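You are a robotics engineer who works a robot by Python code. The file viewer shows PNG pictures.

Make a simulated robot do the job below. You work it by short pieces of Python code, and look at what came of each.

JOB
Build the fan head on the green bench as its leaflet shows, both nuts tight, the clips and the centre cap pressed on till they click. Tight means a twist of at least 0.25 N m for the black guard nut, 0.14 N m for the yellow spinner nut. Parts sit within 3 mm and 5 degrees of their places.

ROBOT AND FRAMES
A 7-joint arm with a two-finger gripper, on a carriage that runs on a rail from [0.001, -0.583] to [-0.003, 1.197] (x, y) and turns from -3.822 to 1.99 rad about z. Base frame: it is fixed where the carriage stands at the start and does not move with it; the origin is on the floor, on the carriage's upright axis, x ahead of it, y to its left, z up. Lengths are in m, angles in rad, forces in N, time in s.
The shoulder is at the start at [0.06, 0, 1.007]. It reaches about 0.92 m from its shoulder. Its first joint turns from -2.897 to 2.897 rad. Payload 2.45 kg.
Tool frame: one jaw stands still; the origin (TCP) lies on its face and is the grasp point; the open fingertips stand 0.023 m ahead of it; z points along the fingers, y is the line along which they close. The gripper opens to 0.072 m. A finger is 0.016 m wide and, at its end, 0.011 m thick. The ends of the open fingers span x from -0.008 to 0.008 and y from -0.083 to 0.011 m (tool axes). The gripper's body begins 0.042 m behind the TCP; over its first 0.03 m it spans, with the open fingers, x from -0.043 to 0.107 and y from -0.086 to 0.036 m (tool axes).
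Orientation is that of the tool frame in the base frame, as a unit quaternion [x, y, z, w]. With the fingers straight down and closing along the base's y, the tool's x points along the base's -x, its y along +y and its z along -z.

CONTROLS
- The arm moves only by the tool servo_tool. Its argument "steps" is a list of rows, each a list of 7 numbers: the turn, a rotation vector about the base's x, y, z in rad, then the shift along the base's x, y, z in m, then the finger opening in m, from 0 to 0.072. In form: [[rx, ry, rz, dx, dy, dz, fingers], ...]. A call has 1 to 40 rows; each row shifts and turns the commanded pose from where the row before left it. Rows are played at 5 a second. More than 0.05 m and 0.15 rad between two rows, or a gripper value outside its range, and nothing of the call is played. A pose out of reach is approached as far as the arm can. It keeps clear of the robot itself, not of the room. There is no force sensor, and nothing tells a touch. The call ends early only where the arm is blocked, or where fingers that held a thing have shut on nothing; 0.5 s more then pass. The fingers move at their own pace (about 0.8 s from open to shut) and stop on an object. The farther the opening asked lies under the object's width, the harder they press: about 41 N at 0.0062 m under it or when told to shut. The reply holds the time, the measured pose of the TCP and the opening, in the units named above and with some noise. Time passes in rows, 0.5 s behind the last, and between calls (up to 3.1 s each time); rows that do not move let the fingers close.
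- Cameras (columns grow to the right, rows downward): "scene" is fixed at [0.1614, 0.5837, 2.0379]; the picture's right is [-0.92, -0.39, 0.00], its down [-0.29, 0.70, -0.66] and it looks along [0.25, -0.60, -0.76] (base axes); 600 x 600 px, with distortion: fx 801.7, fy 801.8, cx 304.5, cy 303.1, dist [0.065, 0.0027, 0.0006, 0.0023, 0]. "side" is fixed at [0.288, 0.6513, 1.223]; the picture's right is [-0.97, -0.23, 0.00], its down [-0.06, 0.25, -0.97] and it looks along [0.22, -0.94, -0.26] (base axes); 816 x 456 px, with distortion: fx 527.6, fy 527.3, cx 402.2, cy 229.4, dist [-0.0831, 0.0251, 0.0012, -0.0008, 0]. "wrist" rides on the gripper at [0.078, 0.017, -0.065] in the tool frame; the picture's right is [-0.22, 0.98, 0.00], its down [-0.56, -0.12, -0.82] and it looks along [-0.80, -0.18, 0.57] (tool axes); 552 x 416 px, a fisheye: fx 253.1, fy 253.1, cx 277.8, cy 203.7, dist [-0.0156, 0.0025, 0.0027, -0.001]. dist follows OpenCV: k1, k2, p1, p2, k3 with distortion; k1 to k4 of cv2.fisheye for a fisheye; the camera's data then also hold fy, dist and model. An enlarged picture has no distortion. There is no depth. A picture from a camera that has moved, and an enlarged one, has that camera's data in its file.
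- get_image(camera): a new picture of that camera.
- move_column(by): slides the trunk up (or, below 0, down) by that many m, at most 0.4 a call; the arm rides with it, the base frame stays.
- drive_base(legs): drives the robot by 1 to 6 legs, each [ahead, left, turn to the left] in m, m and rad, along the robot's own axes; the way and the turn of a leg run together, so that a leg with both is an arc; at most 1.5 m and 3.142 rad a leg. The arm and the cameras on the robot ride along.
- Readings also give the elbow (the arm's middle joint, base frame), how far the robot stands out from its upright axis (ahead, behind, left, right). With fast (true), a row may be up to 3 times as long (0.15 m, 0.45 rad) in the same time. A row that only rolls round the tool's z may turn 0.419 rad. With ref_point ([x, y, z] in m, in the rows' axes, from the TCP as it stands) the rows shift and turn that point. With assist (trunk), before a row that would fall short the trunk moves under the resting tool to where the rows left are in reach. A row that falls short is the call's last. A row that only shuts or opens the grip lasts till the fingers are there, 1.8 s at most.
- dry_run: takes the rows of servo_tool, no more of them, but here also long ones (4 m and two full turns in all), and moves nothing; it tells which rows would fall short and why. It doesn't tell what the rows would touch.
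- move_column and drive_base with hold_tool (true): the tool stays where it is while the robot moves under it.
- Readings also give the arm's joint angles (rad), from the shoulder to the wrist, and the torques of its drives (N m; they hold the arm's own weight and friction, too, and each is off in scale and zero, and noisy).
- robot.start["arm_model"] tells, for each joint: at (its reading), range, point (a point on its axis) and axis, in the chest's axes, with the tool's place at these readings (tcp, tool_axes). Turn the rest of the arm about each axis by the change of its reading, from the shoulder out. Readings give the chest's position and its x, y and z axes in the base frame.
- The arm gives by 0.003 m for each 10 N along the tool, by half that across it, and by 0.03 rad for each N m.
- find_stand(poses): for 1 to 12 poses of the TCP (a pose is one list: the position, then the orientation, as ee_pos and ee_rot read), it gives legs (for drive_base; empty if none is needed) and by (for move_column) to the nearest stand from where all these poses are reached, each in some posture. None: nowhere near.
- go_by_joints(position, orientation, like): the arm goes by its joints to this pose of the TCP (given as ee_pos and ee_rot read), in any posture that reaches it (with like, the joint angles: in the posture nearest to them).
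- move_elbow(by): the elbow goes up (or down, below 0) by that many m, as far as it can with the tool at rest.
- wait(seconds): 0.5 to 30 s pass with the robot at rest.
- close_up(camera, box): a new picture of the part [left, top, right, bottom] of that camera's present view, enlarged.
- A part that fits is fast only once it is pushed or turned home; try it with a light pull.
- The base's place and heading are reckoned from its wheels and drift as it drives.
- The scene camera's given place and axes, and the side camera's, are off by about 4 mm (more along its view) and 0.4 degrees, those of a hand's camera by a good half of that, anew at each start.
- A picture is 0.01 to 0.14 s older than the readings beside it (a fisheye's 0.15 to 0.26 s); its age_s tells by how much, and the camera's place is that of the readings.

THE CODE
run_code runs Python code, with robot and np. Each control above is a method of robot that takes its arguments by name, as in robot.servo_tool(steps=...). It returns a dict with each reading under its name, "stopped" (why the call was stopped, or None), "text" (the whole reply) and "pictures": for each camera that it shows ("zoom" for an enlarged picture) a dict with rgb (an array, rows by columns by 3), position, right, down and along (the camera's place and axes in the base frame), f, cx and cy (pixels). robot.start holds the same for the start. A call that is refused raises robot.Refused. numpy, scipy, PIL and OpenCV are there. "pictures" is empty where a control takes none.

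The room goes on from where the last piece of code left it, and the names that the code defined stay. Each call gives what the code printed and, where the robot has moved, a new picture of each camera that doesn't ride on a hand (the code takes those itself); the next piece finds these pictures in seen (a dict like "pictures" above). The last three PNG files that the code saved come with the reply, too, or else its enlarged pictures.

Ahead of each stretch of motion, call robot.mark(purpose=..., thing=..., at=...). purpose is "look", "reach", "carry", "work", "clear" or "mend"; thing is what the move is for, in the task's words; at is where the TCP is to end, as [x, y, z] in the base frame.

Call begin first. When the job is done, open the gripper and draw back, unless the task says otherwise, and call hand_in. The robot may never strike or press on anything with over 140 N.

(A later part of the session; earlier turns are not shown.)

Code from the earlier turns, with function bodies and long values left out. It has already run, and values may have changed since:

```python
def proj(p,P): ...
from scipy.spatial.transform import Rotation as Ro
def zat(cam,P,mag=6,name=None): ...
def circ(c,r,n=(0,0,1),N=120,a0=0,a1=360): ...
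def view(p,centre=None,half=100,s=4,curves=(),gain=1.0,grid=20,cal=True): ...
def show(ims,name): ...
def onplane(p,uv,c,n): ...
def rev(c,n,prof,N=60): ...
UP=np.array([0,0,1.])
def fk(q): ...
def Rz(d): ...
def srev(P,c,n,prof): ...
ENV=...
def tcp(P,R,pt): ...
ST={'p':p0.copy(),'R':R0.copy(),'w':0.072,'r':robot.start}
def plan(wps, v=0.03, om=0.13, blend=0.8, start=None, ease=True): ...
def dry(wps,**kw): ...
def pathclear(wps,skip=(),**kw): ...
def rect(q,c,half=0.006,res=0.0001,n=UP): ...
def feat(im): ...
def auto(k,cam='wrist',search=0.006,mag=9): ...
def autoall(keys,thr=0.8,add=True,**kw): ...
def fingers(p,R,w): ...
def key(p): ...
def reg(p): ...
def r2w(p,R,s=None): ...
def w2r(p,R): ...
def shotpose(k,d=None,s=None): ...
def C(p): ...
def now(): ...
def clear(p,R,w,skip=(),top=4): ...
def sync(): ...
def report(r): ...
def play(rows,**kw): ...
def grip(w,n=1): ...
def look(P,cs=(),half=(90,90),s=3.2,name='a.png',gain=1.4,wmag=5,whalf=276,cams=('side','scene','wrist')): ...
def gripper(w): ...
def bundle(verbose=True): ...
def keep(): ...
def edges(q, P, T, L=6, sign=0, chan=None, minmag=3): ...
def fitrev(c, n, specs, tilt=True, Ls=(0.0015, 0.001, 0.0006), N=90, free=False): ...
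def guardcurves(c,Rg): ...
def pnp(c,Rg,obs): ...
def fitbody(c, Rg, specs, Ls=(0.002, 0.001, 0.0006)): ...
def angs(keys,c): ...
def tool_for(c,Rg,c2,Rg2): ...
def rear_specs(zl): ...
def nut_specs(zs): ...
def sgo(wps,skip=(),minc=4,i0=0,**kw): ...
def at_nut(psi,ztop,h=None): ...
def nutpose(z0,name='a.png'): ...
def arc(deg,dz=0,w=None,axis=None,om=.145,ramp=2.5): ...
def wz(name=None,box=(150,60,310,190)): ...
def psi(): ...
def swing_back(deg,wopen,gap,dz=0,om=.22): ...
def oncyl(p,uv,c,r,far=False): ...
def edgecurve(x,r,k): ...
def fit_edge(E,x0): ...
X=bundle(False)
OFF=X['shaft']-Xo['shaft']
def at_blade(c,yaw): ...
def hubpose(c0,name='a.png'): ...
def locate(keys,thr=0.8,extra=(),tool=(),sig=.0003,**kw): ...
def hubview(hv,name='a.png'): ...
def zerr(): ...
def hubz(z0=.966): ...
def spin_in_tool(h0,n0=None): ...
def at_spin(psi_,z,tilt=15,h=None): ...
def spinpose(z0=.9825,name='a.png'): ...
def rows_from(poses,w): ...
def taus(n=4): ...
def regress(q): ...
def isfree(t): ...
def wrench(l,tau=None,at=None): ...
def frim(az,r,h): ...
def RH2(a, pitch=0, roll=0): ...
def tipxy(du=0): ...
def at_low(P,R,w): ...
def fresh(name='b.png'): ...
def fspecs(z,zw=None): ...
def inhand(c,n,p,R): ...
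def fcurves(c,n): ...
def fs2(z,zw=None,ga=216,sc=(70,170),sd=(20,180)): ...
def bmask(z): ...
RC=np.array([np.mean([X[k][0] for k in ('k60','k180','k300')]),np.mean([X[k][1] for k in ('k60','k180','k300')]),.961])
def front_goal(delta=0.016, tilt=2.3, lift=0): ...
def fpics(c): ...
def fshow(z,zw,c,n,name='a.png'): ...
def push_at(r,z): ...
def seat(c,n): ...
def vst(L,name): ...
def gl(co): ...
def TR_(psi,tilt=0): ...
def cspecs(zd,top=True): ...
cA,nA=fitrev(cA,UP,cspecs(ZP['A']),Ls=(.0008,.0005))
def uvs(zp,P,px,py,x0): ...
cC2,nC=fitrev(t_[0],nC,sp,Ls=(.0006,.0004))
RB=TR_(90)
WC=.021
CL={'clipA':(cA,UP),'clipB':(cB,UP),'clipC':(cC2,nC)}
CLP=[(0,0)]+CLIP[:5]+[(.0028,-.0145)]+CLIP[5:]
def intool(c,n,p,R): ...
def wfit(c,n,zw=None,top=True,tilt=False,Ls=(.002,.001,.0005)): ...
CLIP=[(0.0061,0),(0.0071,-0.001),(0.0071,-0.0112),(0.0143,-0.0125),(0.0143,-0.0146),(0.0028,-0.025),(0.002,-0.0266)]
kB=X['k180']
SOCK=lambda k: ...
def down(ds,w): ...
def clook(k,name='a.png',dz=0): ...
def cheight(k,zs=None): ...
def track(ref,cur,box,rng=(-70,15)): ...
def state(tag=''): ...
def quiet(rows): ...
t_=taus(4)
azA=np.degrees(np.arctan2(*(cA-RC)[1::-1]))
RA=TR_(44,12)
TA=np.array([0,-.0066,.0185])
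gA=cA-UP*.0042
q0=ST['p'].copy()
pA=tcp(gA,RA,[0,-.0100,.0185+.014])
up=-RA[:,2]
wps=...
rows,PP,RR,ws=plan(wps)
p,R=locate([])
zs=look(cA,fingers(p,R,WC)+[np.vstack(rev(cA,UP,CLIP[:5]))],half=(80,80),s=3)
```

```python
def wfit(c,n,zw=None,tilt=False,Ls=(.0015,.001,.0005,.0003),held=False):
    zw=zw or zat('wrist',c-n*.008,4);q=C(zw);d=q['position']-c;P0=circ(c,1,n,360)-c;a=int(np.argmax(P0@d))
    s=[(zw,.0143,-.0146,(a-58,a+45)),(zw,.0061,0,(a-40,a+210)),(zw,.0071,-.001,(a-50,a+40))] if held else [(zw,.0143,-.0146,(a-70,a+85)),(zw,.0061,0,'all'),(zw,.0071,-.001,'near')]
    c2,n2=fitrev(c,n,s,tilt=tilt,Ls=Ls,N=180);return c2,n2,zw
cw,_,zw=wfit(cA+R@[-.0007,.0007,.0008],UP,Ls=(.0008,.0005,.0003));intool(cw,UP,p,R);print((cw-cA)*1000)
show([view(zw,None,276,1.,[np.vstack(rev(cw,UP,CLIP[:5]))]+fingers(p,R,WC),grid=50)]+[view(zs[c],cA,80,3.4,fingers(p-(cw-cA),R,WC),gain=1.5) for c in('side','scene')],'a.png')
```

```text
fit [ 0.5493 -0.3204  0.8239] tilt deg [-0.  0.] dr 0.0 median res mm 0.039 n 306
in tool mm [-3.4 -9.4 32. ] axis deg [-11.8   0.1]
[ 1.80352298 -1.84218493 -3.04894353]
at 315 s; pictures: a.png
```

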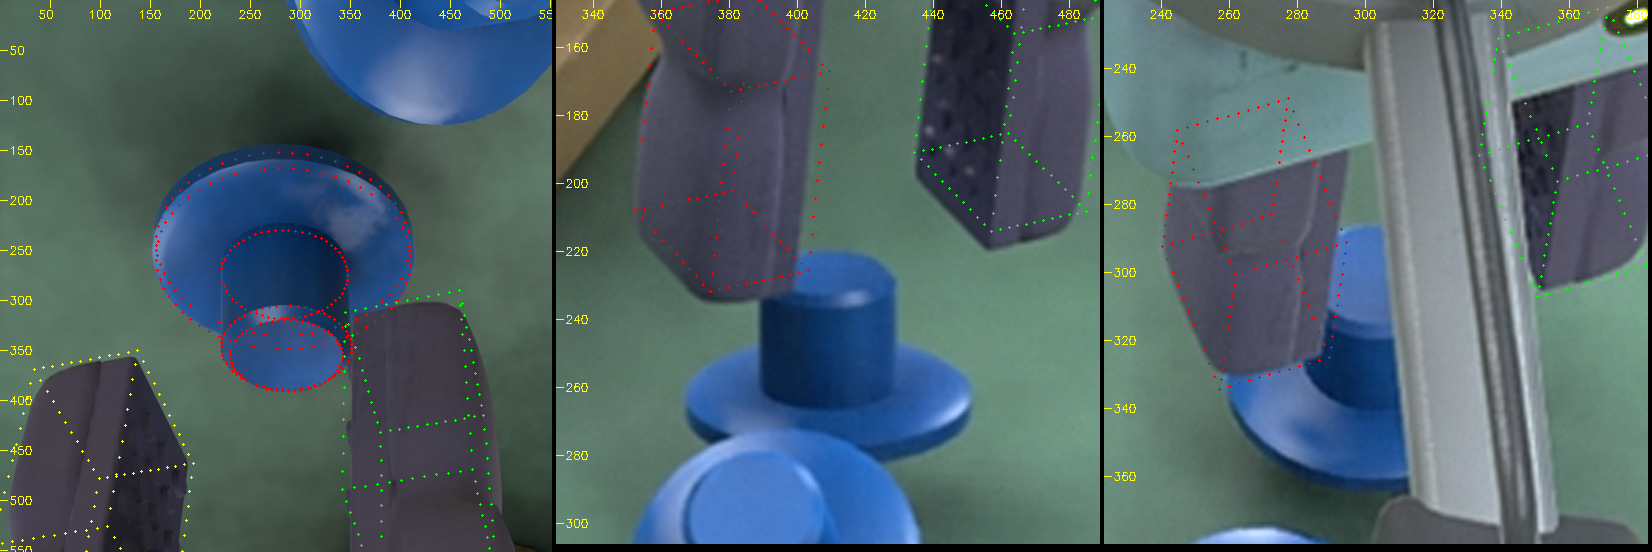

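```python
est=np.array([-.0009,-.0087,.029]);ptrue=cA-R@est;print('true-cmd',(ptrue-ST['p'])*1000);ST['p']=ptrue
pg=tcp(gA,RA,[0,-.0073,.0185])
rows=plan([(pg+RA@[0,.001,-.004],RA,WC,.006),(pg,RA,WC,.004)],blend=.6)[0]
play(rows+grip(.006,1))
p,R=locate([]);cw,nw,zw=wfit(cA+RA@[0,.0007,0],UP,tilt=True,held=True,Ls=(.001,.0005,.0003));intool(cw,nw,p,R)
z1=zat('side',cA,6)
show([view(zw,None,276,1.,[np.vstack(rev(cw,nw,CLIP[:5]))],grid=50),view(z1,cA,80,3.4,[np.vstack(rev(cA,UP,CLIP[3:5]))],gain=1.5)],'a.png')
```

```text
true-cmd [-0.97211009 -0.87076879  0.61588183]
t 316.8 stop None pos [ 0.5513 -0.3094  0.8398] err mm [ 0.5  1.9 -0.9] [ 1.2  1.3 -1. ] rot [ 0.31  0.23 -0.2 ] w 0.0124 
  q [-1.051, 0.988, -0.777, 1.663, 0.449, 0.845, 0.634] tau [0.11, -28.62, -5.52, -3.37, -0.15, -0.27, 0.04] chest z 1.0061

shot corr [-0.12 -0.09  0.08] [-0.5 -0.5  0.4] vs cmd [ 0.7  0.8 -0.6] [ 0.19  0.14 -0.12] cost 3.0 []
fit [ 0.5483 -0.3159  0.8282] tilt deg [ 0.11 -1.92] dr -0.0 median res mm 0.028 n 220
in tool mm [-0.  -6.  12.3] axis deg [-13.2  -1.2]
at 317 s; pictures: scene, side, a.png
```

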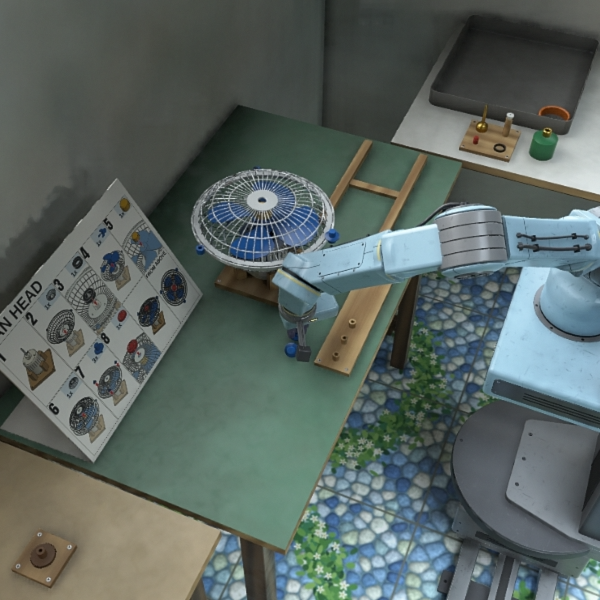

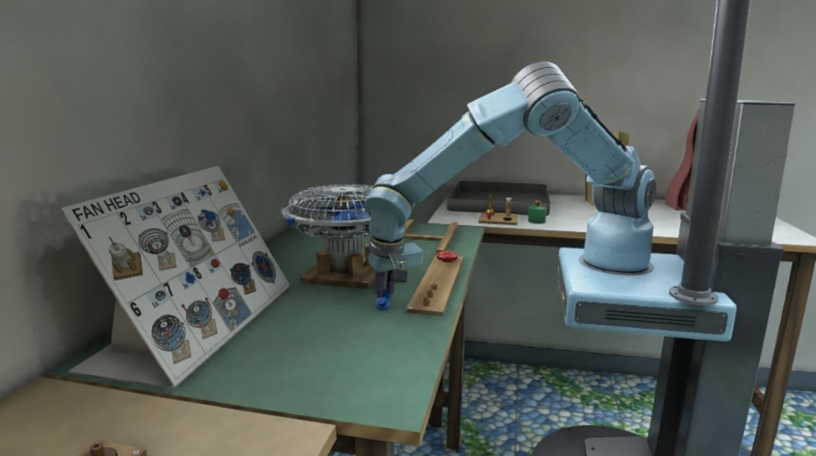

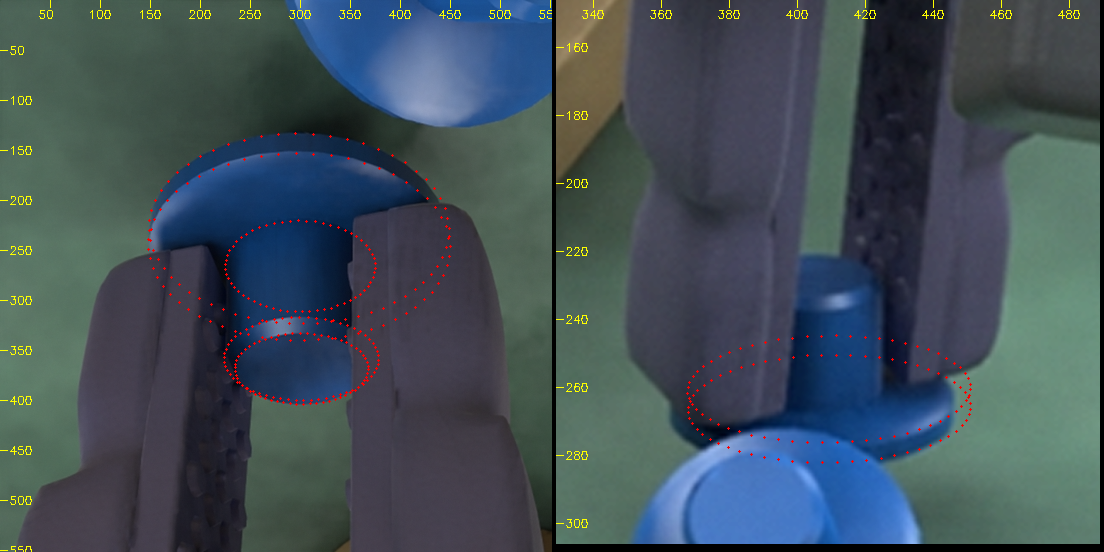

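```python
ENV.pop('clipA')
TKA=np.array([-.0003,-.0064,.0130]);kA=X['k300'];RK=TR_(23,12)
ph=tcp(kA+UP*(.0266+.006),RK,TKA);q0=ST['p'].copy()
wps=[(q0+[-.001,.0,.025],RA,.006,.012),(np.array([.548,-.31,.99]),RA,.006,.03),(np.array([.59,-.355,1.06]),TR_(40,12),.006,.03),(np.r_[ph[:2]+[-.022,.035],1.058],RK,.006,.03),(ph+[0,0,.018],RK,.006,.016),(ph,RK,.006,.007)]
def heldclear(wps,TK,n=[0,0,-1],prof=CLIP,**kw):
    rows,PP,RR,ws=plan(wps,**kw);G=np.vstack(rev(TK,np.array(n,float),prof,16));print([min((round(float(f(G@b.T+a-OFF).min()*1000)),k) for k,f in ENV.items()) for a,b in zip(PP,RR)])
heldclear(wps,TKA,RA.T@UP);rows=plan(wps)[0];d_=robot.dry_run(steps=rows[:40])['text'];print(len(rows),d_);assert 'every row' in d_
robot.mark(purpose='carry',thing='clip',at=list(map(float,tcp(kA+UP*.0148,RK,TKA))))
sgo(wps)
p,R=locate([]);cH=p+R@TKA
cw,nw,zw=wfit(cH,UP,tilt=True,held=True,Ls=(.001,.0005,.0003));intool(cw,nw,p,R)
zs=look(cH-[0,0,.022],[np.vstack(rev(cH,UP,CLIP[3:])),SOCK(kA)],half=(60,60),s=4.5,wmag=4)
```

```text
[(1, 'table'), (2, 'table'), (5, 'table'), (13, 'clipC'), (22, 'clipC'), (38, 'clipC'), (62, 'clipC'), (51, 'rear'), (38, 'rear'), (30, 'rear'), (32, 'rear'), (33, 'front'), (29, 'front'), (23, 'front'), (19, 'front'), (18, 'front'), (17, 'front'), (17, 'front'), (17, 'front'), (19, 'front'), (19, 'front'), (19, 'front'), (18, 'front'), (19, 'front'), (16, 'front'), (13, 'front'), (8, 'rear'), (7, 'rear'), (6, 'rear')]
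28 every row is in reach
clearance [((11.9, 'fix', 'clipC'), 0), ((11.9, 'fix', 'clipC'), 0.5)]
t 322.5 stop None pos [ 0.7584 -0.5735  1.0043] err mm [ 0.5  3.  -0.9] [-0.1  3.9 -1.7] rot [ 0.08  0.04 -0.14] w 0.0124 
  q [-0.321, 1.084, -0.867, 0.766, 0.066, 1.665, 0.456] tau [0.91, -33.96, -4.27, -4.79, -0.1, -0.34, -0.01] chest z 1.0058

shot corr [-0.03 -0.02  0.06] [ 0.  -1.3  0.6] vs cmd [-0.   2.6 -1. ] [ 0.05  0.03 -0.08] cost 4.8 []
fit [ 0.754  -0.5796  0.9929] tilt deg [-0.34 -1.6 ] dr -0.0 median res mm 0.026 n 187
in tool mm [-0.1 -6.  12.4] axis deg [-13.3  -0.9]
at 323 s; pictures: scene, side, a.png
```

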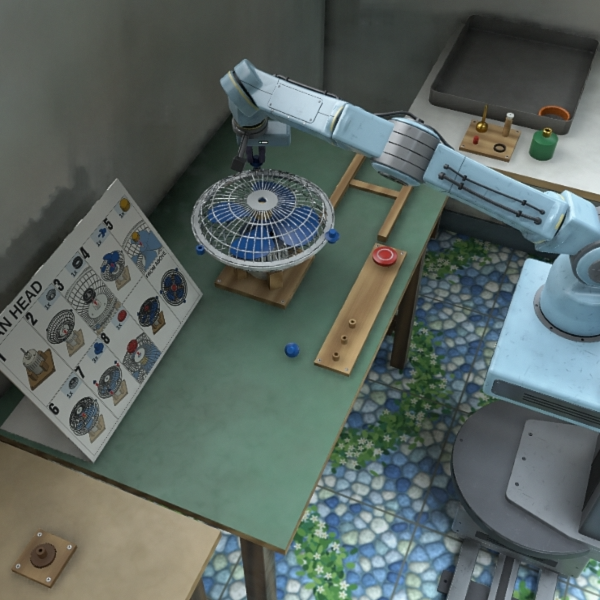

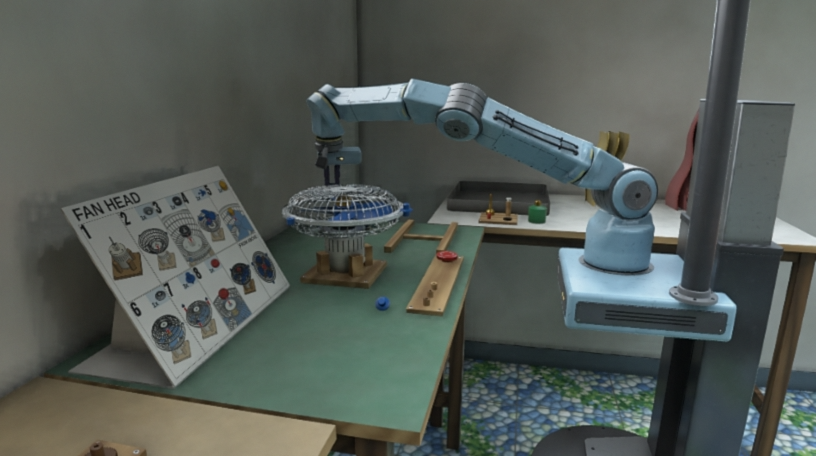

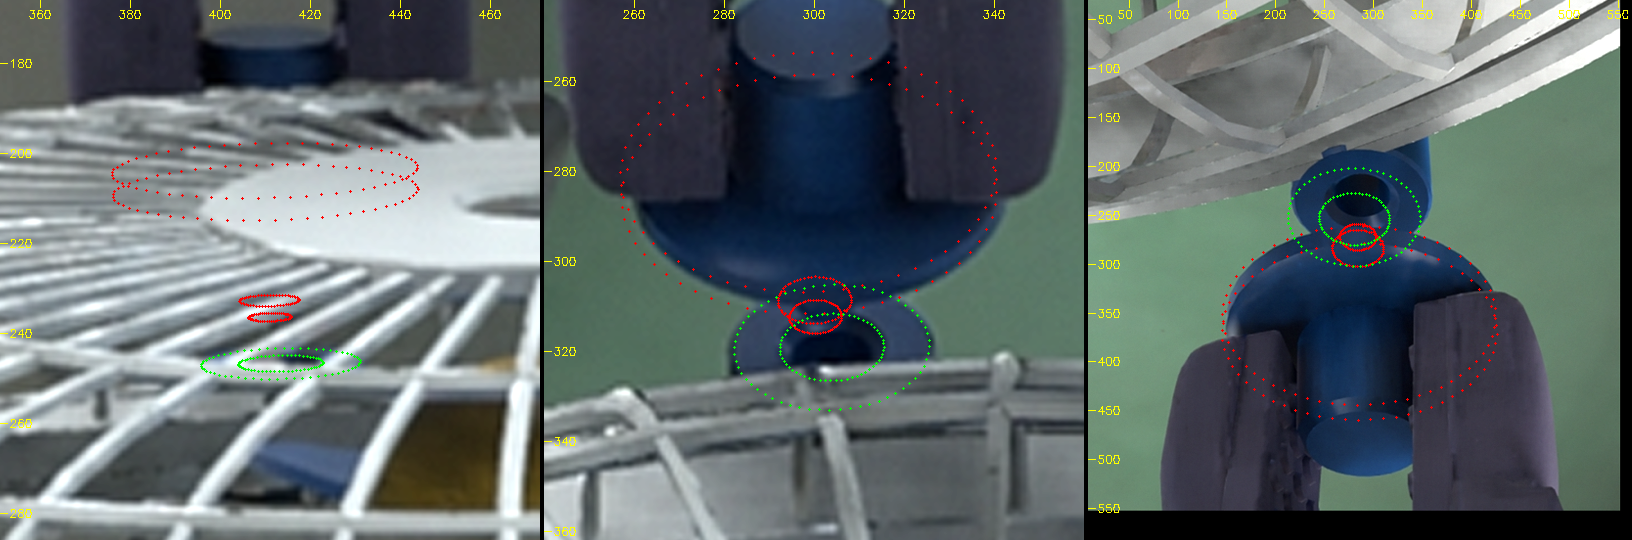

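```python
sc,sd,zw=zs['scene'],zs['side'],zs['wrist']
cf,nf=fitrev(cH+[0,-.001,0],UP,[(sc,.0143,-.0146,(50,185)),(sc,.0061,0,'all'),(sc,.0071,-.001,(60,170)),(sd,.0071,-.001,(50,170)),(sd,.0061,0,'far')],tilt=False,Ls=(.001,.0006),N=180)
kf,_=fitrev(kA,UP,[(sc,.0078,-.0003,(190,245)),(sc,.0078,-.0003,(-15,40)),(sc,.004,0,(170,420))],tilt=False,Ls=(.0008,.0005),N=180)
kf=onplane(C(sc),proj(C(sc),kf)[0],kA,UP);print('socket',kf,(kf-kA)*1000)
print('fixed cams: pin tip - socket',(cf-[0,0,.0266]-kf)*1000);intool(cf,UP,p,R)
cw,nw,_=wfit(cH,UP,zw,tilt=True,held=True,Ls=(.001,.0005,.0003))
k0=onplane(C(zw),(288,233),kA,UP)
kw,_=fitrev(k0,UP,[(zw,.004,0,(-10,240)),(zw,.0073,0,(20,120)),(zw,.0078,-.0005,(160,230))],tilt=False,Ls=(.0006,.0004,.0003),N=180);print('wrist: pin-socket',(cw-nw*.0266-kw)*1000)
tip=cw-nw*.0266
for h in (4,5,6,7):print(h,(tip-onplane(C(zw),proj(C(zw),kw)[0],tip-[0,0,h/1000],UP))*1000)
show([view(sd,cf,(45,45),6,[np.vstack(rev(cf,UP,CLIP[:2]))],gain=2),view(sc,cf-[0,0,.016],(55,55),5,[np.vstack(rev(cf,UP,CLIP[:5])),np.vstack(rev(kf,UP,[(.0078,-.0003),(.004,0)]))],gain=2.2)]+[view(zw,(285,330),180,1.5,[np.vstack(rev(cw,nw,CLIP)),np.vstack(rev(kw,UP,[(.004,0),(.0073,0)]))],gain=1.8,grid=50)],'a.png')
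```

```text
fit [ 0.7533 -0.5817  0.9923] tilt deg [ 0. -0.] dr -0.0 median res mm 0.14 n 425
fit [ 0.7415 -0.5585  0.9829] tilt deg [0. 0.] dr 0.0 median res mm 0.104 n 179
socket [ 0.75381265 -0.58257848  0.9607164 ] [0.03797361 0.06867928 0.        ]
fixed cams: pin tip - socket [-0.50523298  0.9205835   5.02984195]
in tool mm [-1.6 -7.4 13.2] axis deg [-11.9  -0. ]
fit [ 0.754  -0.5797  0.9928] tilt deg [-0.47 -1.68] dr -0.0 median res mm 0.025 n 184
fit [ 0.754  -0.5779  0.9628] tilt deg [-0.  0.] dr 0.0 median res mm 0.078 n 204
wrist: pin-socket [ 0.20522627 -1.03392496  3.37814341]
4 [ 0.11052318 -0.40996249  4.        ]
5 [-0.0417677   0.59342394  5.        ]
6 [-0.19405858  1.59681037  6.        ]
7 [-0.34634945  2.6001968   7.        ]
at 323 s; pictures: a.png
```

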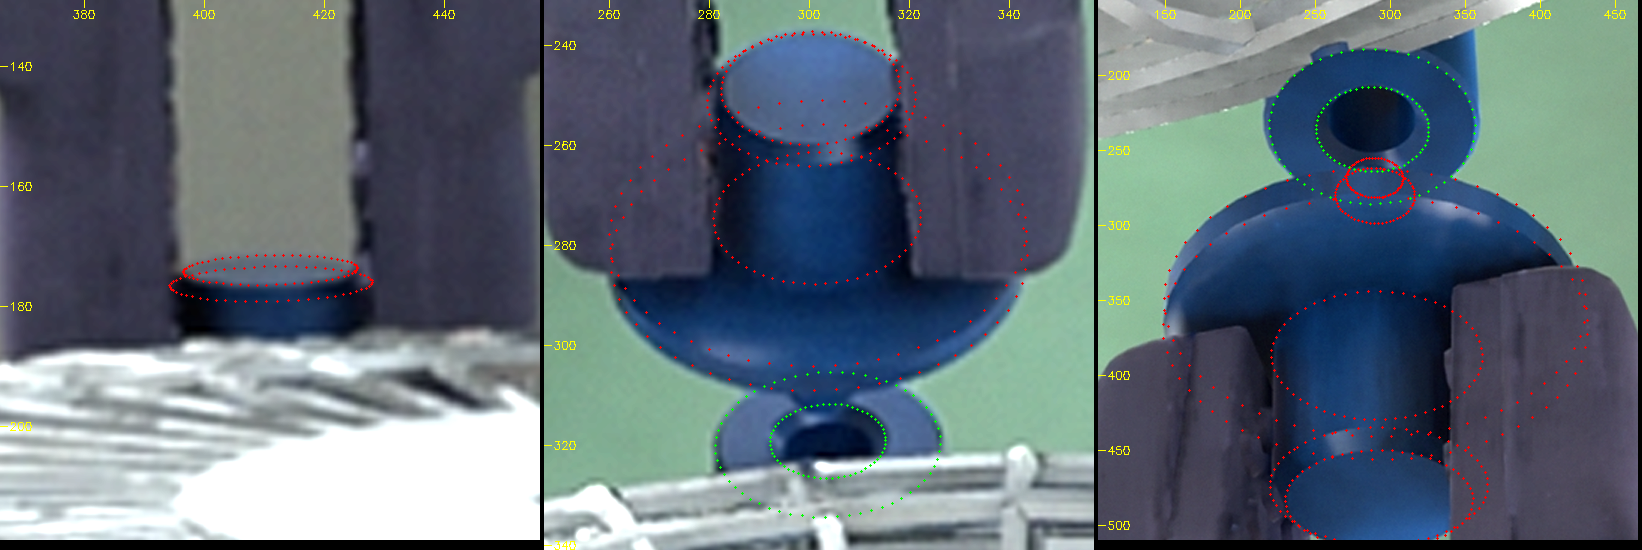

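```python
def tavg(n=6):
    T=[]
    for _ in range(n):
        r=robot.get_image(camera='side');T.append(r['joint torques'] if 'joint torques' in r else robot.wait(seconds=.5)['joint torques'])
    return np.array(T)
T=tavg(3);print(T,wrench(ST['r'],T.mean(0)))
REF2=zat('scene',kA,6);uv0=proj(C(REF2),cf)[0];PX2=(proj(C(REF2),kA+[0,0,.026])-proj(C(REF2),kA+[0,0,.025]))[0];print(uv0,PX2)
def mkstate(cam,k,ref,box,px,gap0,rng):
    def st(tag='',n=4):
        z=zat(cam,k,6);dx,dy,m=track(ref,z,box,rng);T=np.vstack([tavg(n),ST['r']['joint torques']]).mean(0) if n else np.array(ST['r']['joint torques']);f=wrench(ST['r'],T)[0];g=gap0+dy/px[1]
        print(tag,'cmd %.1f gap %.2f cmd-gap %.2f dx %.2f (%.2f) F %s tau %s chest %.4f'%(ST['p'][2]*1000,g,ST['p'][2]*1000-g,(dx-dy/px[1]*px[0])/2.9,m,f,np.round(T[:4],2),ST['r']['chest position'][2]));return g,f[2],T[1]
    return st
st2=mkstate('scene',kA,REF2,(int(uv0[0])-11,int(uv0[1])+4,int(uv0[0])+12,int(uv0[1])+24),PX2,17.0,(-5,50));st2('hover',0)
robot.mark(purpose='work',thing='clip',at=list(map(float,p+[.0003,-.0008,-.0167])))
quiet([[0,0,0,.0003,-.0008,-.0015,.006]]+down([2.5,3,3,2.5,1.5],.006));st2('in',3)
zs=look(kA+[0,0,.005],[],half=(60,60),s=4.5,wmag=4,cams=('scene','wrist'),gain=2)
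```

```text
[[ 2.500e-01 -3.462e+01 -4.610e+00 -4.690e+00 -2.400e-01 -3.100e-01
   4.000e-02]
 [ 8.000e-02 -3.509e+01 -4.440e+00 -4.160e+00 -2.400e-01 -2.800e-01
   2.000e-02]
 [ 5.500e-01 -3.443e+01 -4.370e+00 -4.070e+00 -2.000e-01 -3.000e-01
   2.000e-02]] (array([-0.4,  0.3,  0. ]), array([-0.05, -0.08, -0.03]))
[293.97529077 230.56092945] [-0.11536807 -2.31398707]
hover cmd 1006.0 gap 17.00 cmd-gap 988.97 dx -0.01 (1.00) F [ 2.6 -0.2 -0.2] tau [  0.91 -33.96  -4.27  -4.79] chest 1.0058
in cmd 992.0 gap 2.57 cmd-gap 989.40 dx 0.04 (0.97) F [-0.7 -0.1  0.5] tau [  0.48 -35.19  -4.92  -4.31] chest 1.0058
at 327 s; pictures: scene, side, a.png
```

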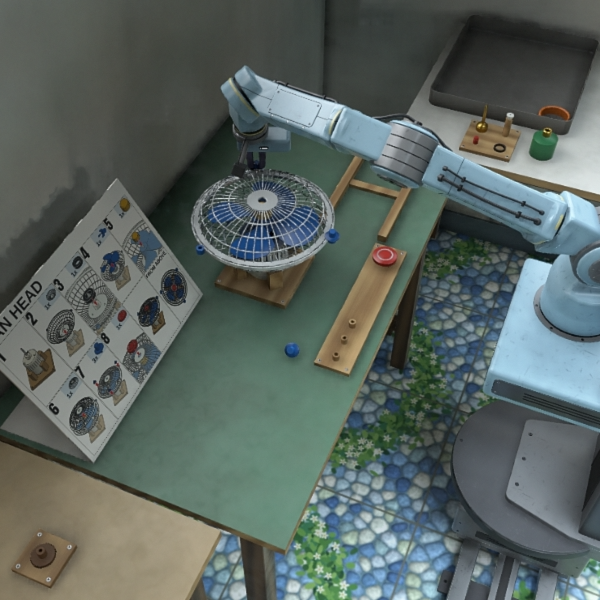

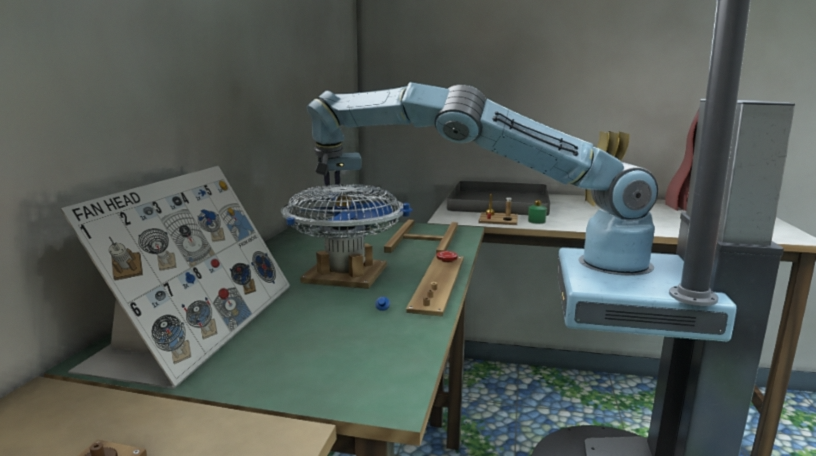

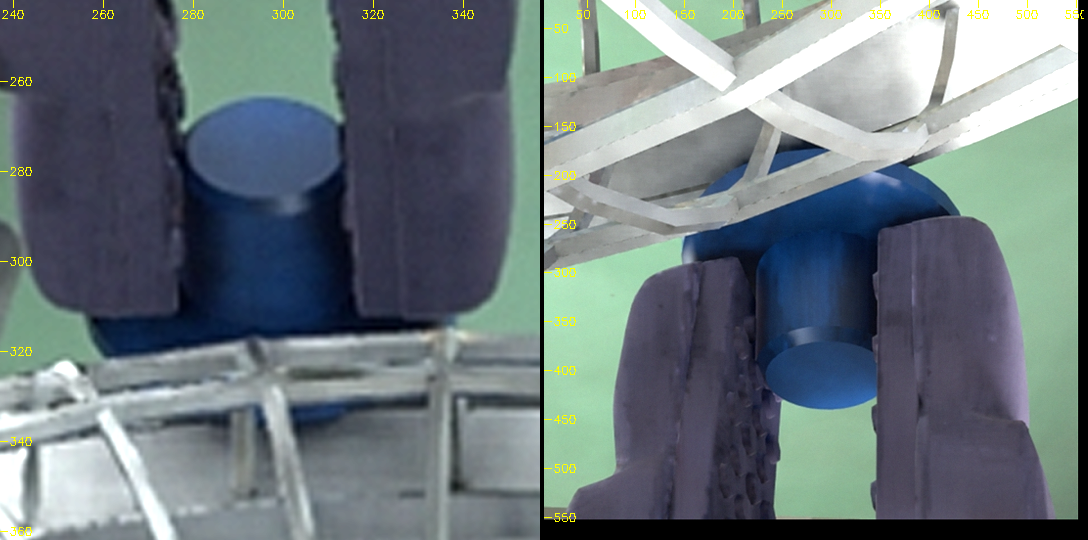

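```python
print('joint torques' in robot.get_image(camera='side'))
for i in range(5):
    quiet(down([1.],.006));st2('',2)
zs=look(kA+[0,0,.005],[],half=(60,60),s=4.5,wmag=4,cams=('scene','wrist'),gain=2)
```

```text
False
 cmd 991.0 gap 2.89 cmd-gap 988.08 dx 0.00 (0.97) F [-0.5 -0.1  0.1] tau [  0.45 -34.67  -5.    -4.28] chest 1.0058
 cmd 990.0 gap 2.34 cmd-gap 987.63 dx 0.20 (0.97) F [-0.8  0.3 -2.2] tau [  0.23 -33.28  -4.33  -3.64] chest 1.0058
 cmd 989.0 gap 1.07 cmd-gap 987.90 dx 0.06 (0.97) F [ 1.3 -1.2 -2.7] tau [  1.48 -32.58  -4.5   -3.7 ] chest 1.0058
 cmd 988.0 gap 1.07 cmd-gap 986.90 dx -0.02 (0.97) F [ 1.2 -0.7 -4.7] tau [  1.02 -31.45  -4.07  -3.25] chest 1.0058
 cmd 987.0 gap 1.06 cmd-gap 985.91 dx -0.03 (0.97) F [ 0.9 -0.8 -6.9] tau [  1.08 -29.54  -3.92  -2.64] chest 1.0058
at 334 s; pictures: scene, side, a.png
```

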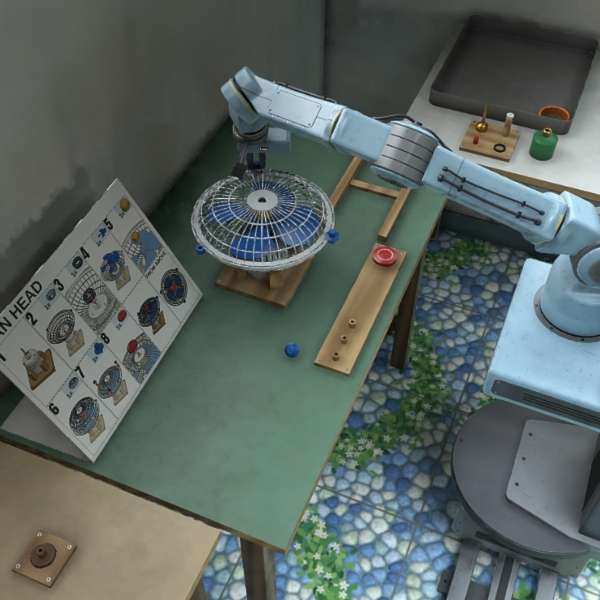

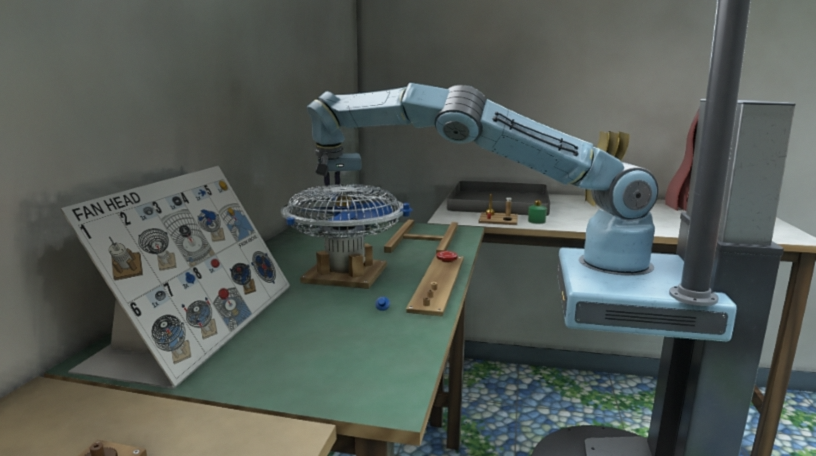

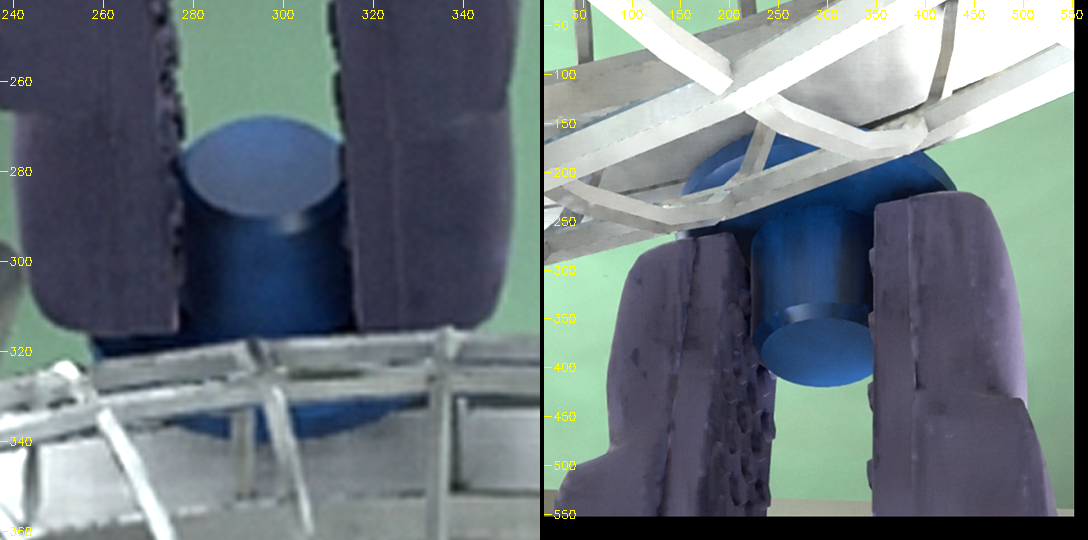

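```python
quiet(down([2,2,1],.006));st2('pressed',0)
quiet(down([-2,-3,-3,-1.3,-.7],.006));st2('pull',3)
zs=look(kA+[0,0,.005],[np.vstack(rev(kA+[0,0,.0148],UP,CLIP[:2]+CLIP[4:5]))],half=(60,60),s=4.5,wmag=4,cams=('scene','wrist'),gain=2)
```

```text
pressed cmd 982.0 gap 1.03 cmd-gap 980.94 dx -0.06 (0.97) F [  1.6  -0.  -15.4] tau [  0.8  -22.67  -2.52  -0.8 ] chest 1.0073
pull cmd 992.0 gap 1.13 cmd-gap 990.84 dx -0.01 (0.97) F [ 0.6 -1.7  3.9] tau [  1.39 -37.85  -6.14  -5.08] chest 1.0061
at 338 s; pictures: scene, side, a.png
```

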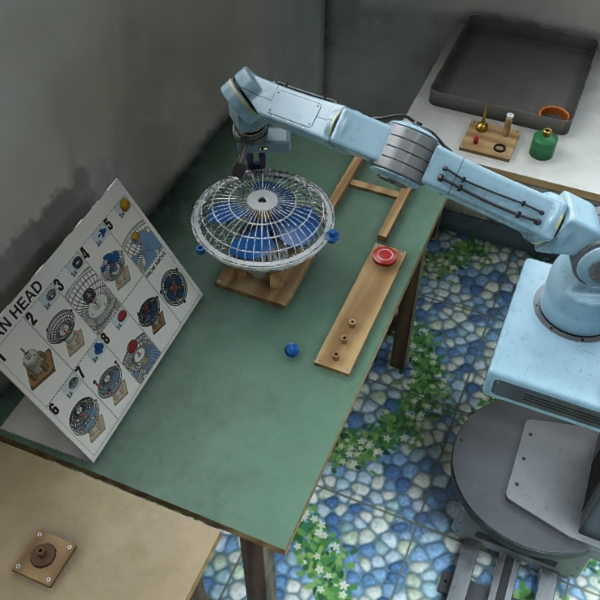

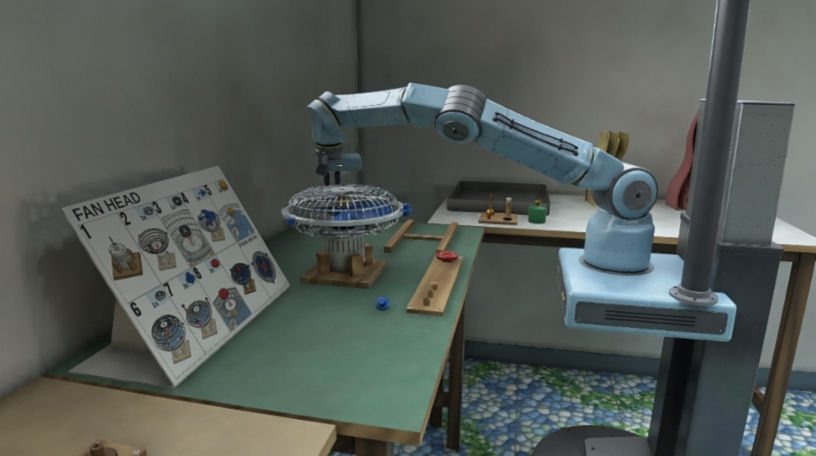

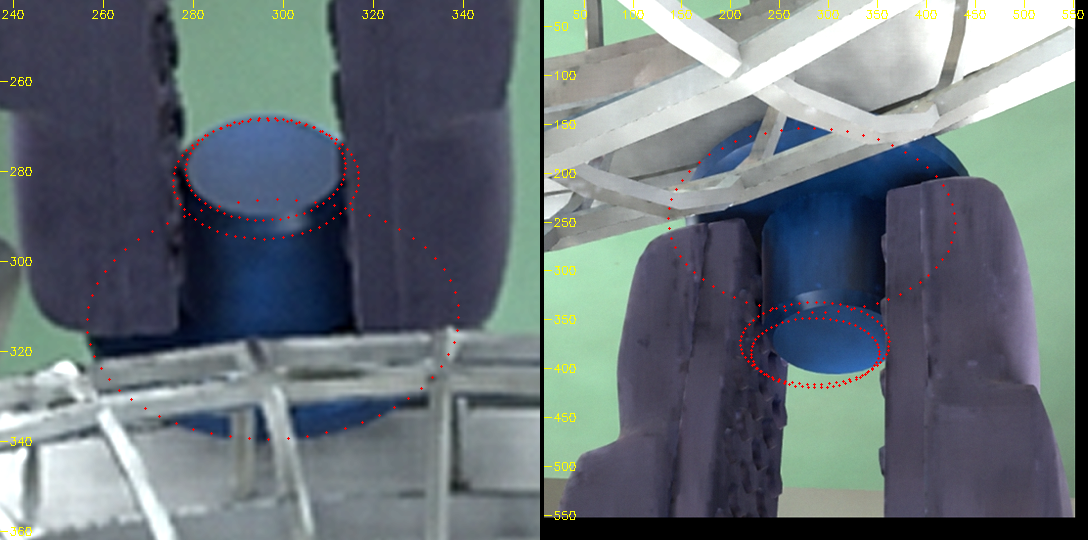

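```python
CL['clip2']=(kA+[0,0,.0148],UP);ENV['clip2']=lambda P:srev(P+OFF,*CL['clip2'],CLP)
zc={c:zat(c,cC2,12) for c in('side','scene')}
cC3,nC3=fitrev(cC2,nC,[(zc['scene'],.0144,-.0135,'all'),(zc['side'],.0144,-.0135,'all'),(zc['scene'],.0061,0,'all'),(zc['side'],.0061,0,'all')],Ls=(.001,.0005));assert np.linalg.norm(cC3-cC2)<.001
RCc=TR_(0.9,28);gC=cC3-nC3*.0039
pC=tcp(gC,RCc,[0,-.0100,.0185+.015]);up=-RCc[:,2]
q0=tcp(kA+[0,0,.0148],RK,TKA);ty=RK[:,1];print((q0-ST['p'])*1000)
wps=[(q0+ty*.0028+[0,0,.0005],RK,WC,.002),(q0+ty*.003+[0,0,.022],RK,WC,.01),(q0+[-.02,.03,.058],RK,WC,.024),(np.array([.60,-.335,1.04]),TR_(10,17),WC,.032),(pC+up*.07+[0,-.015,.012],RCc,WC,.03),(pC+up*.02,RCc,WC,.022),(pC,RCc,WC,.01)]
rows,PP,RR,ws=plan(wps,start=(q0,RK));print([clear(PP[i],RR[i],ws[i],(),1)[0] for i in range(0,len(PP))])
d_=robot.dry_run(steps=rows[:40])['text'];print(len(rows),d_);assert 'every row' in d_
robot.mark(purpose='clear',thing='clip',at=list(map(float,wps[1][0])))
quiet([[0,0,0,0,0,-.002,.006],[0,0,0,0,0,0,WC]]);ST['p']=q0.copy()
robot.mark(purpose='reach',thing='clip',at=list(map(float,tcp(gC,RCc,TA))))
sgo(wps,skip=('clip2',),minc=2)
p,R=locate([]);intool(cC3,nC3,p,R)
zs=look(cC3,fingers(p,R,WC)+[np.vstack(rev(cC3,nC3,CLIP[:5]))],half=(80,80),s=3)
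```

```text
fit [ 0.5424 -0.2706  0.8212] tilt deg [-2.48 44.74] dr 0.0 median res mm 0.073 n 354
[-0.3  0.8 -3.8]
[(0.0, 'fix', 'clip2'), (0.0, 'fix', 'clip2'), (0.0, 'fix', 'clip2'), (1.1, 'fix', 'clip2'), (2.0, 'fix', 'clip2'), (6.5, 'fix', 'clip2'), (16.3, 'mov', 'front'), (18.6, 'mov', 'front'), (20.7, 'mov', 'front'), (19.5, 'mov', 'front'), (18.0, 'fix', 'front'), (16.9, 'fix', 'front'), (16.2, 'fix', 'front'), (16.0, 'fix', 'front'), (18.3, 'fix', 'front'), (22.9, 'fix', 'front'), (28.6, 'fix', 'front'), (32.6, 'fix', 'front'), (31.4, 'fix', 'rear'), (46.9, 'fix', 'rear'), (69.0, 'fix', 'rear'), (82.6, 'mov', 'clipC'), (64.7, 'fix', 'clipC'), (45.4, 'fix', 'clipC'), (28.5, 'fix', 'clipC'), (16.8, 'fix', 'clipC'), (10.1, 'fix', 'clipC'), (7.8, 'fix', 'clipC'), (7.6, 'fix', 'clipC')]
28 every row is in reach
clearance [((2.8, 'fix', 'rear'), 0), ((2.8, 'fix', 'rear'), 0.5)]
t 344.2 stop None pos [ 0.5531 -0.2576  0.8486] err mm [2.1 1.5 0.8] [ 0.8 -0.1  0.6] rot [-0.09  0.09 -0.11] w 0.0205 
  q [-1.178, 1.299, -1.107, 1.248, 0.178, 1.557, 1.319] tau [0.35, -32.43, -7.49, -1.61, -0.37, -0.18, -0.05] chest z 1.0065

shot corr [ 0.04 -0.04  0.05] [-0.3  0.  -0.2] vs cmd [ 0.5 -0.   0.3] [-0.05  0.06 -0.07] cost 0.6 []
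in tool mm [  1.3 -10.5  30.1] axis deg [16.7 -1.2]
at 344 s; pictures: scene, side, a.png
```

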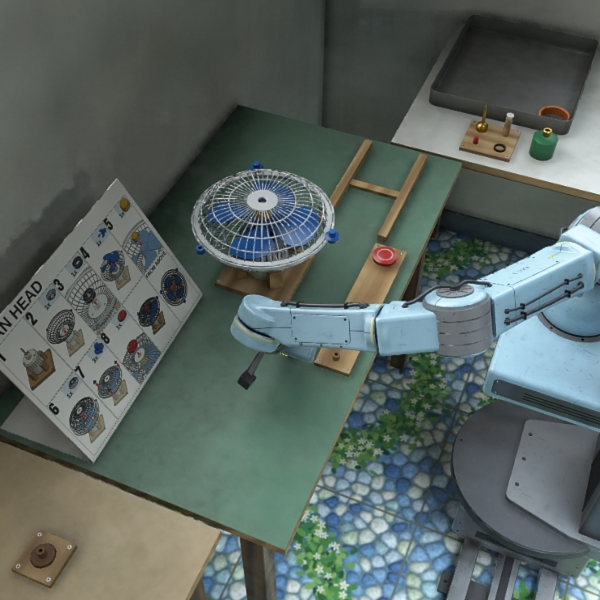

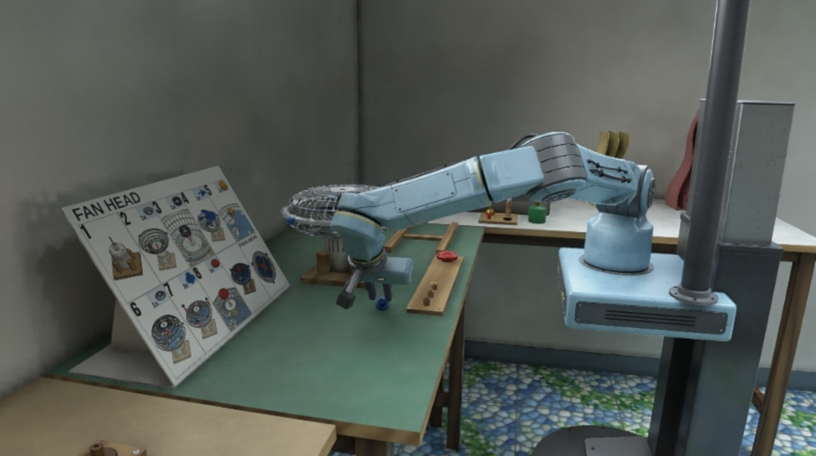

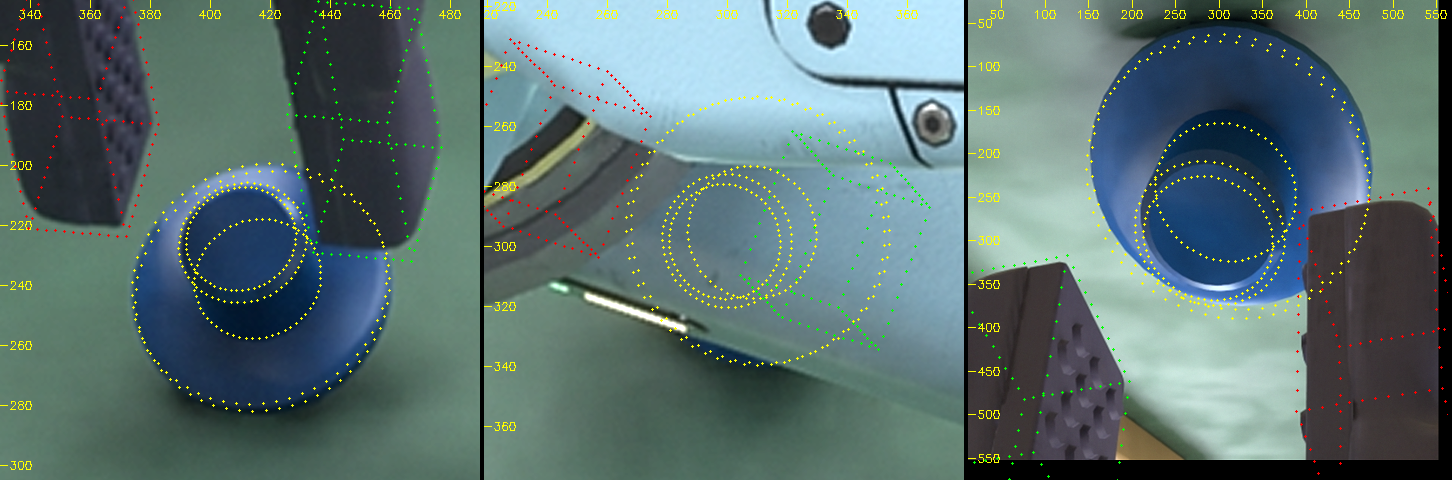

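```python
est=np.array([.0020,-.0105,.0309]);ptrue=cC3-R@est;print('true-cmd',(ptrue-ST['p'])*1000);ST['p']=ptrue
pg=tcp(cC3,RCc,[.0011,-.0071,.015])
rows=plan([(pg+RCc@[0,.0012,-.004],RCc,WC,.006),(pg,RCc,WC,.004)],blend=.6)[0]
play(rows+grip(.006,1))
p,R=locate([]);zw=zat('wrist',cC3-nC3*.008,4);z1=zat('side',cC3,6)
nn_=R@[np.sin(np.radians(16.5)),0,-np.cos(np.radians(16.5))]
cw,nw,zw=wfit(p+R@[.0015,-.0062,.0143],nn_,zw,tilt=True,held=True,Ls=(.001,.0005,.0003));intool(cw,nw,p,R)
show([view(zw,None,276,1.,[np.vstack(rev(cw,nw,CLIP[:5]))],grid=50,gain=2),view(z1,cC3,80,3.4,[np.vstack(rev(cC3,nC3,CLIP[3:5]))],gain=2)],'a.png')
```

```text
true-cmd [ 0.46955621 -0.22123931  1.39059256]
t 346.4 stop None pos [ 0.5495 -0.2629  0.8346] err mm [-0.   1.7 -0.6] [ 0.   1.5 -0.4] rot [-0.02  0.12 -0.2 ] w 0.0124 
  q [-1.185, 1.311, -1.1, 1.285, 0.211, 1.511, 1.326] tau [0.55, -31.61, -7.08, -2.12, -0.51, -0.12, -0.06] chest z 1.0065

shot corr [ 0.01 -0.05  0.08] [-0.  -0.6  0.2] vs cmd [ 0.   1.  -0.2] [-0.01  0.07 -0.12] cost 1.3 []
fit [ 0.5429 -0.2709  0.8209] tilt deg [-2.93 42.43] dr -0.0 median res mm 0.023 n 174
in tool mm [ 0.  -6.6 15.6] axis deg [14.4 -1.7]
at 346 s; pictures: scene, side, a.png
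```

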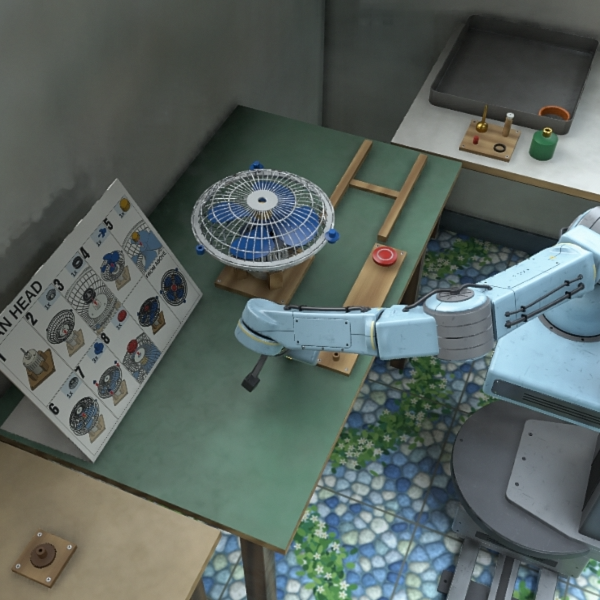

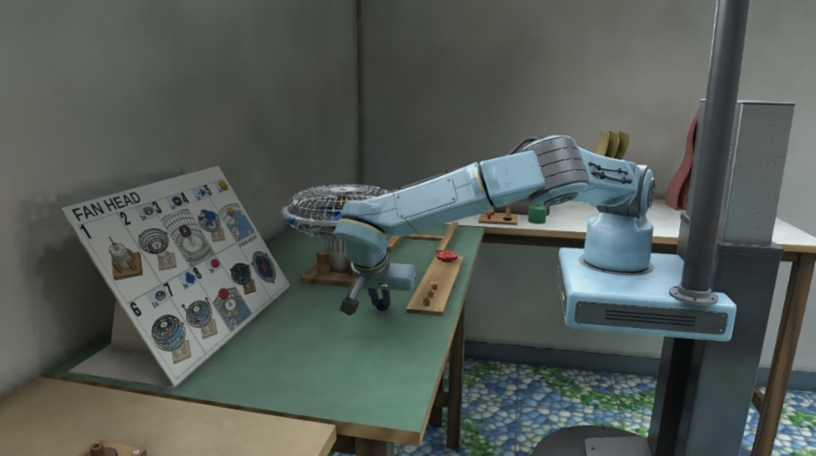

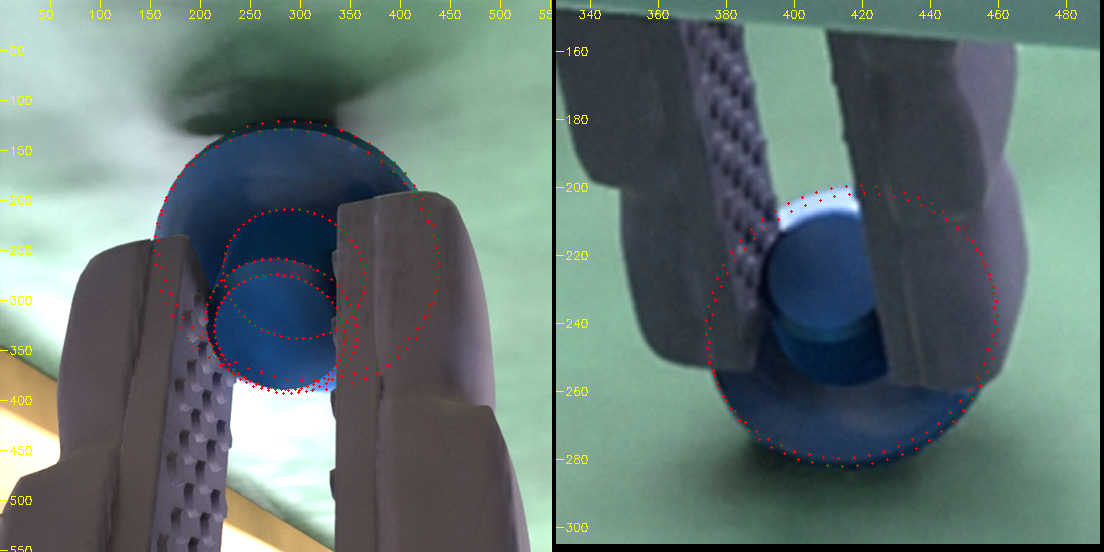

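```python
ENV.pop('clipC',None)
TKC=np.array([.0004,-.0066,.0155]);kC=X['k60'];NT=np.array([np.sin(np.radians(16)),-np.sin(np.radians(1)),-np.cos(np.radians(16))]);NT/=np.linalg.norm(NT)
def upright(R_,nt):
    n=R_@nt;a=np.cross(n,UP);return Ro.from_rotvec(a*np.arcsin(np.linalg.norm(a))/max(np.linalg.norm(a),1e-9)).as_matrix()@R_
RK3=upright(TR_(-41,-16),NT)
ph=tcp(kC+UP*(.0266+.006),RK3,TKC);q0=ST['p'].copy()
print(np.linalg.norm(ph-RK3[:,2]*.1816-[.06,-.583,1.007]),clear(tcp(kC+UP*.0148,RK3,TKC),RK3,.0124,top=6))
wps=[(q0+[0,.001,.025],RCc,.006,.012),(np.array([.585,-.26,.96]),TR_(-8,16),.006,.03),(np.array([.67,-.29,1.025]),TR_(-28,-6),.006,.028),(ph+[-.008,.002,.02],RK3,.006,.022),(ph,RK3,.006,.007)]
heldclear(wps,TKC,NT);rows=plan(wps)[0];d_=robot.dry_run(steps=rows[:40])['text'];print(len(rows),d_);assert 'every row' in d_
robot.mark(purpose='carry',thing='clip',at=list(map(float,tcp(kC+UP*.0148,RK3,TKC))))
sgo(wps)
p,R=locate([]);cH=p+R@TKC
zs=look(cH-[0,0,.022],[np.vstack(rev(cH,UP,CLIP[3:])),SOCK(kC)],half=(70,70),s=4,wmag=4,gain=1.8)
```

```text
0.7172454690878314 [(4.6, 'fix', 'rear'), (5.2, 'mov', 'rear'), (5.3, 'fix', 'front'), (6.1, 'fix', 'sock'), (6.4, 'mov', 'sock'), (7.5, 'mov', 'front')]
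[(0, 'table'), (1, 'table'), (4, 'table'), (13, 'table'), (27, 'table'), (49, 'table'), (75, 'table'), (70, 'rear'), (55, 'rear'), (42, 'rear'), (32, 'rear'), (32, 'rear'), (30, 'rear'), (27, 'rear'), (23, 'front'), (20, 'front'), (18, 'front'), (15, 'front'), (11, 'front'), (8, 'rear'), (7, 'rear'), (7, 'rear')]
21 every row is in reach
clearance [((10.6, 'fix', 'table'), 0), ((10.8, 'fix', 'table'), 0.5)]
t 350.7 stop None pos [ 0.755  -0.337   1.0072] err mm [0.8 1.3 0.3] [ 0.   1.1 -1. ] rot [ 0.26 -0.14 -0.17] w 0.0124 
  q [-0.562, 1.171, -1.082, 0.661, 0.646, 1.733, 1.74] tau [0.74, -35.21, -4.39, -3.15, 0.48, -0.13, 0.0] chest z 1.0059

shot corr [-0.1   0.06  0.07] [-0.  -0.4  0.4] vs cmd [ 0.   0.7 -0.6] [ 0.16 -0.08 -0.1 ] cost 1.7 []
at 351 s; pictures: scene, side, a.png
```

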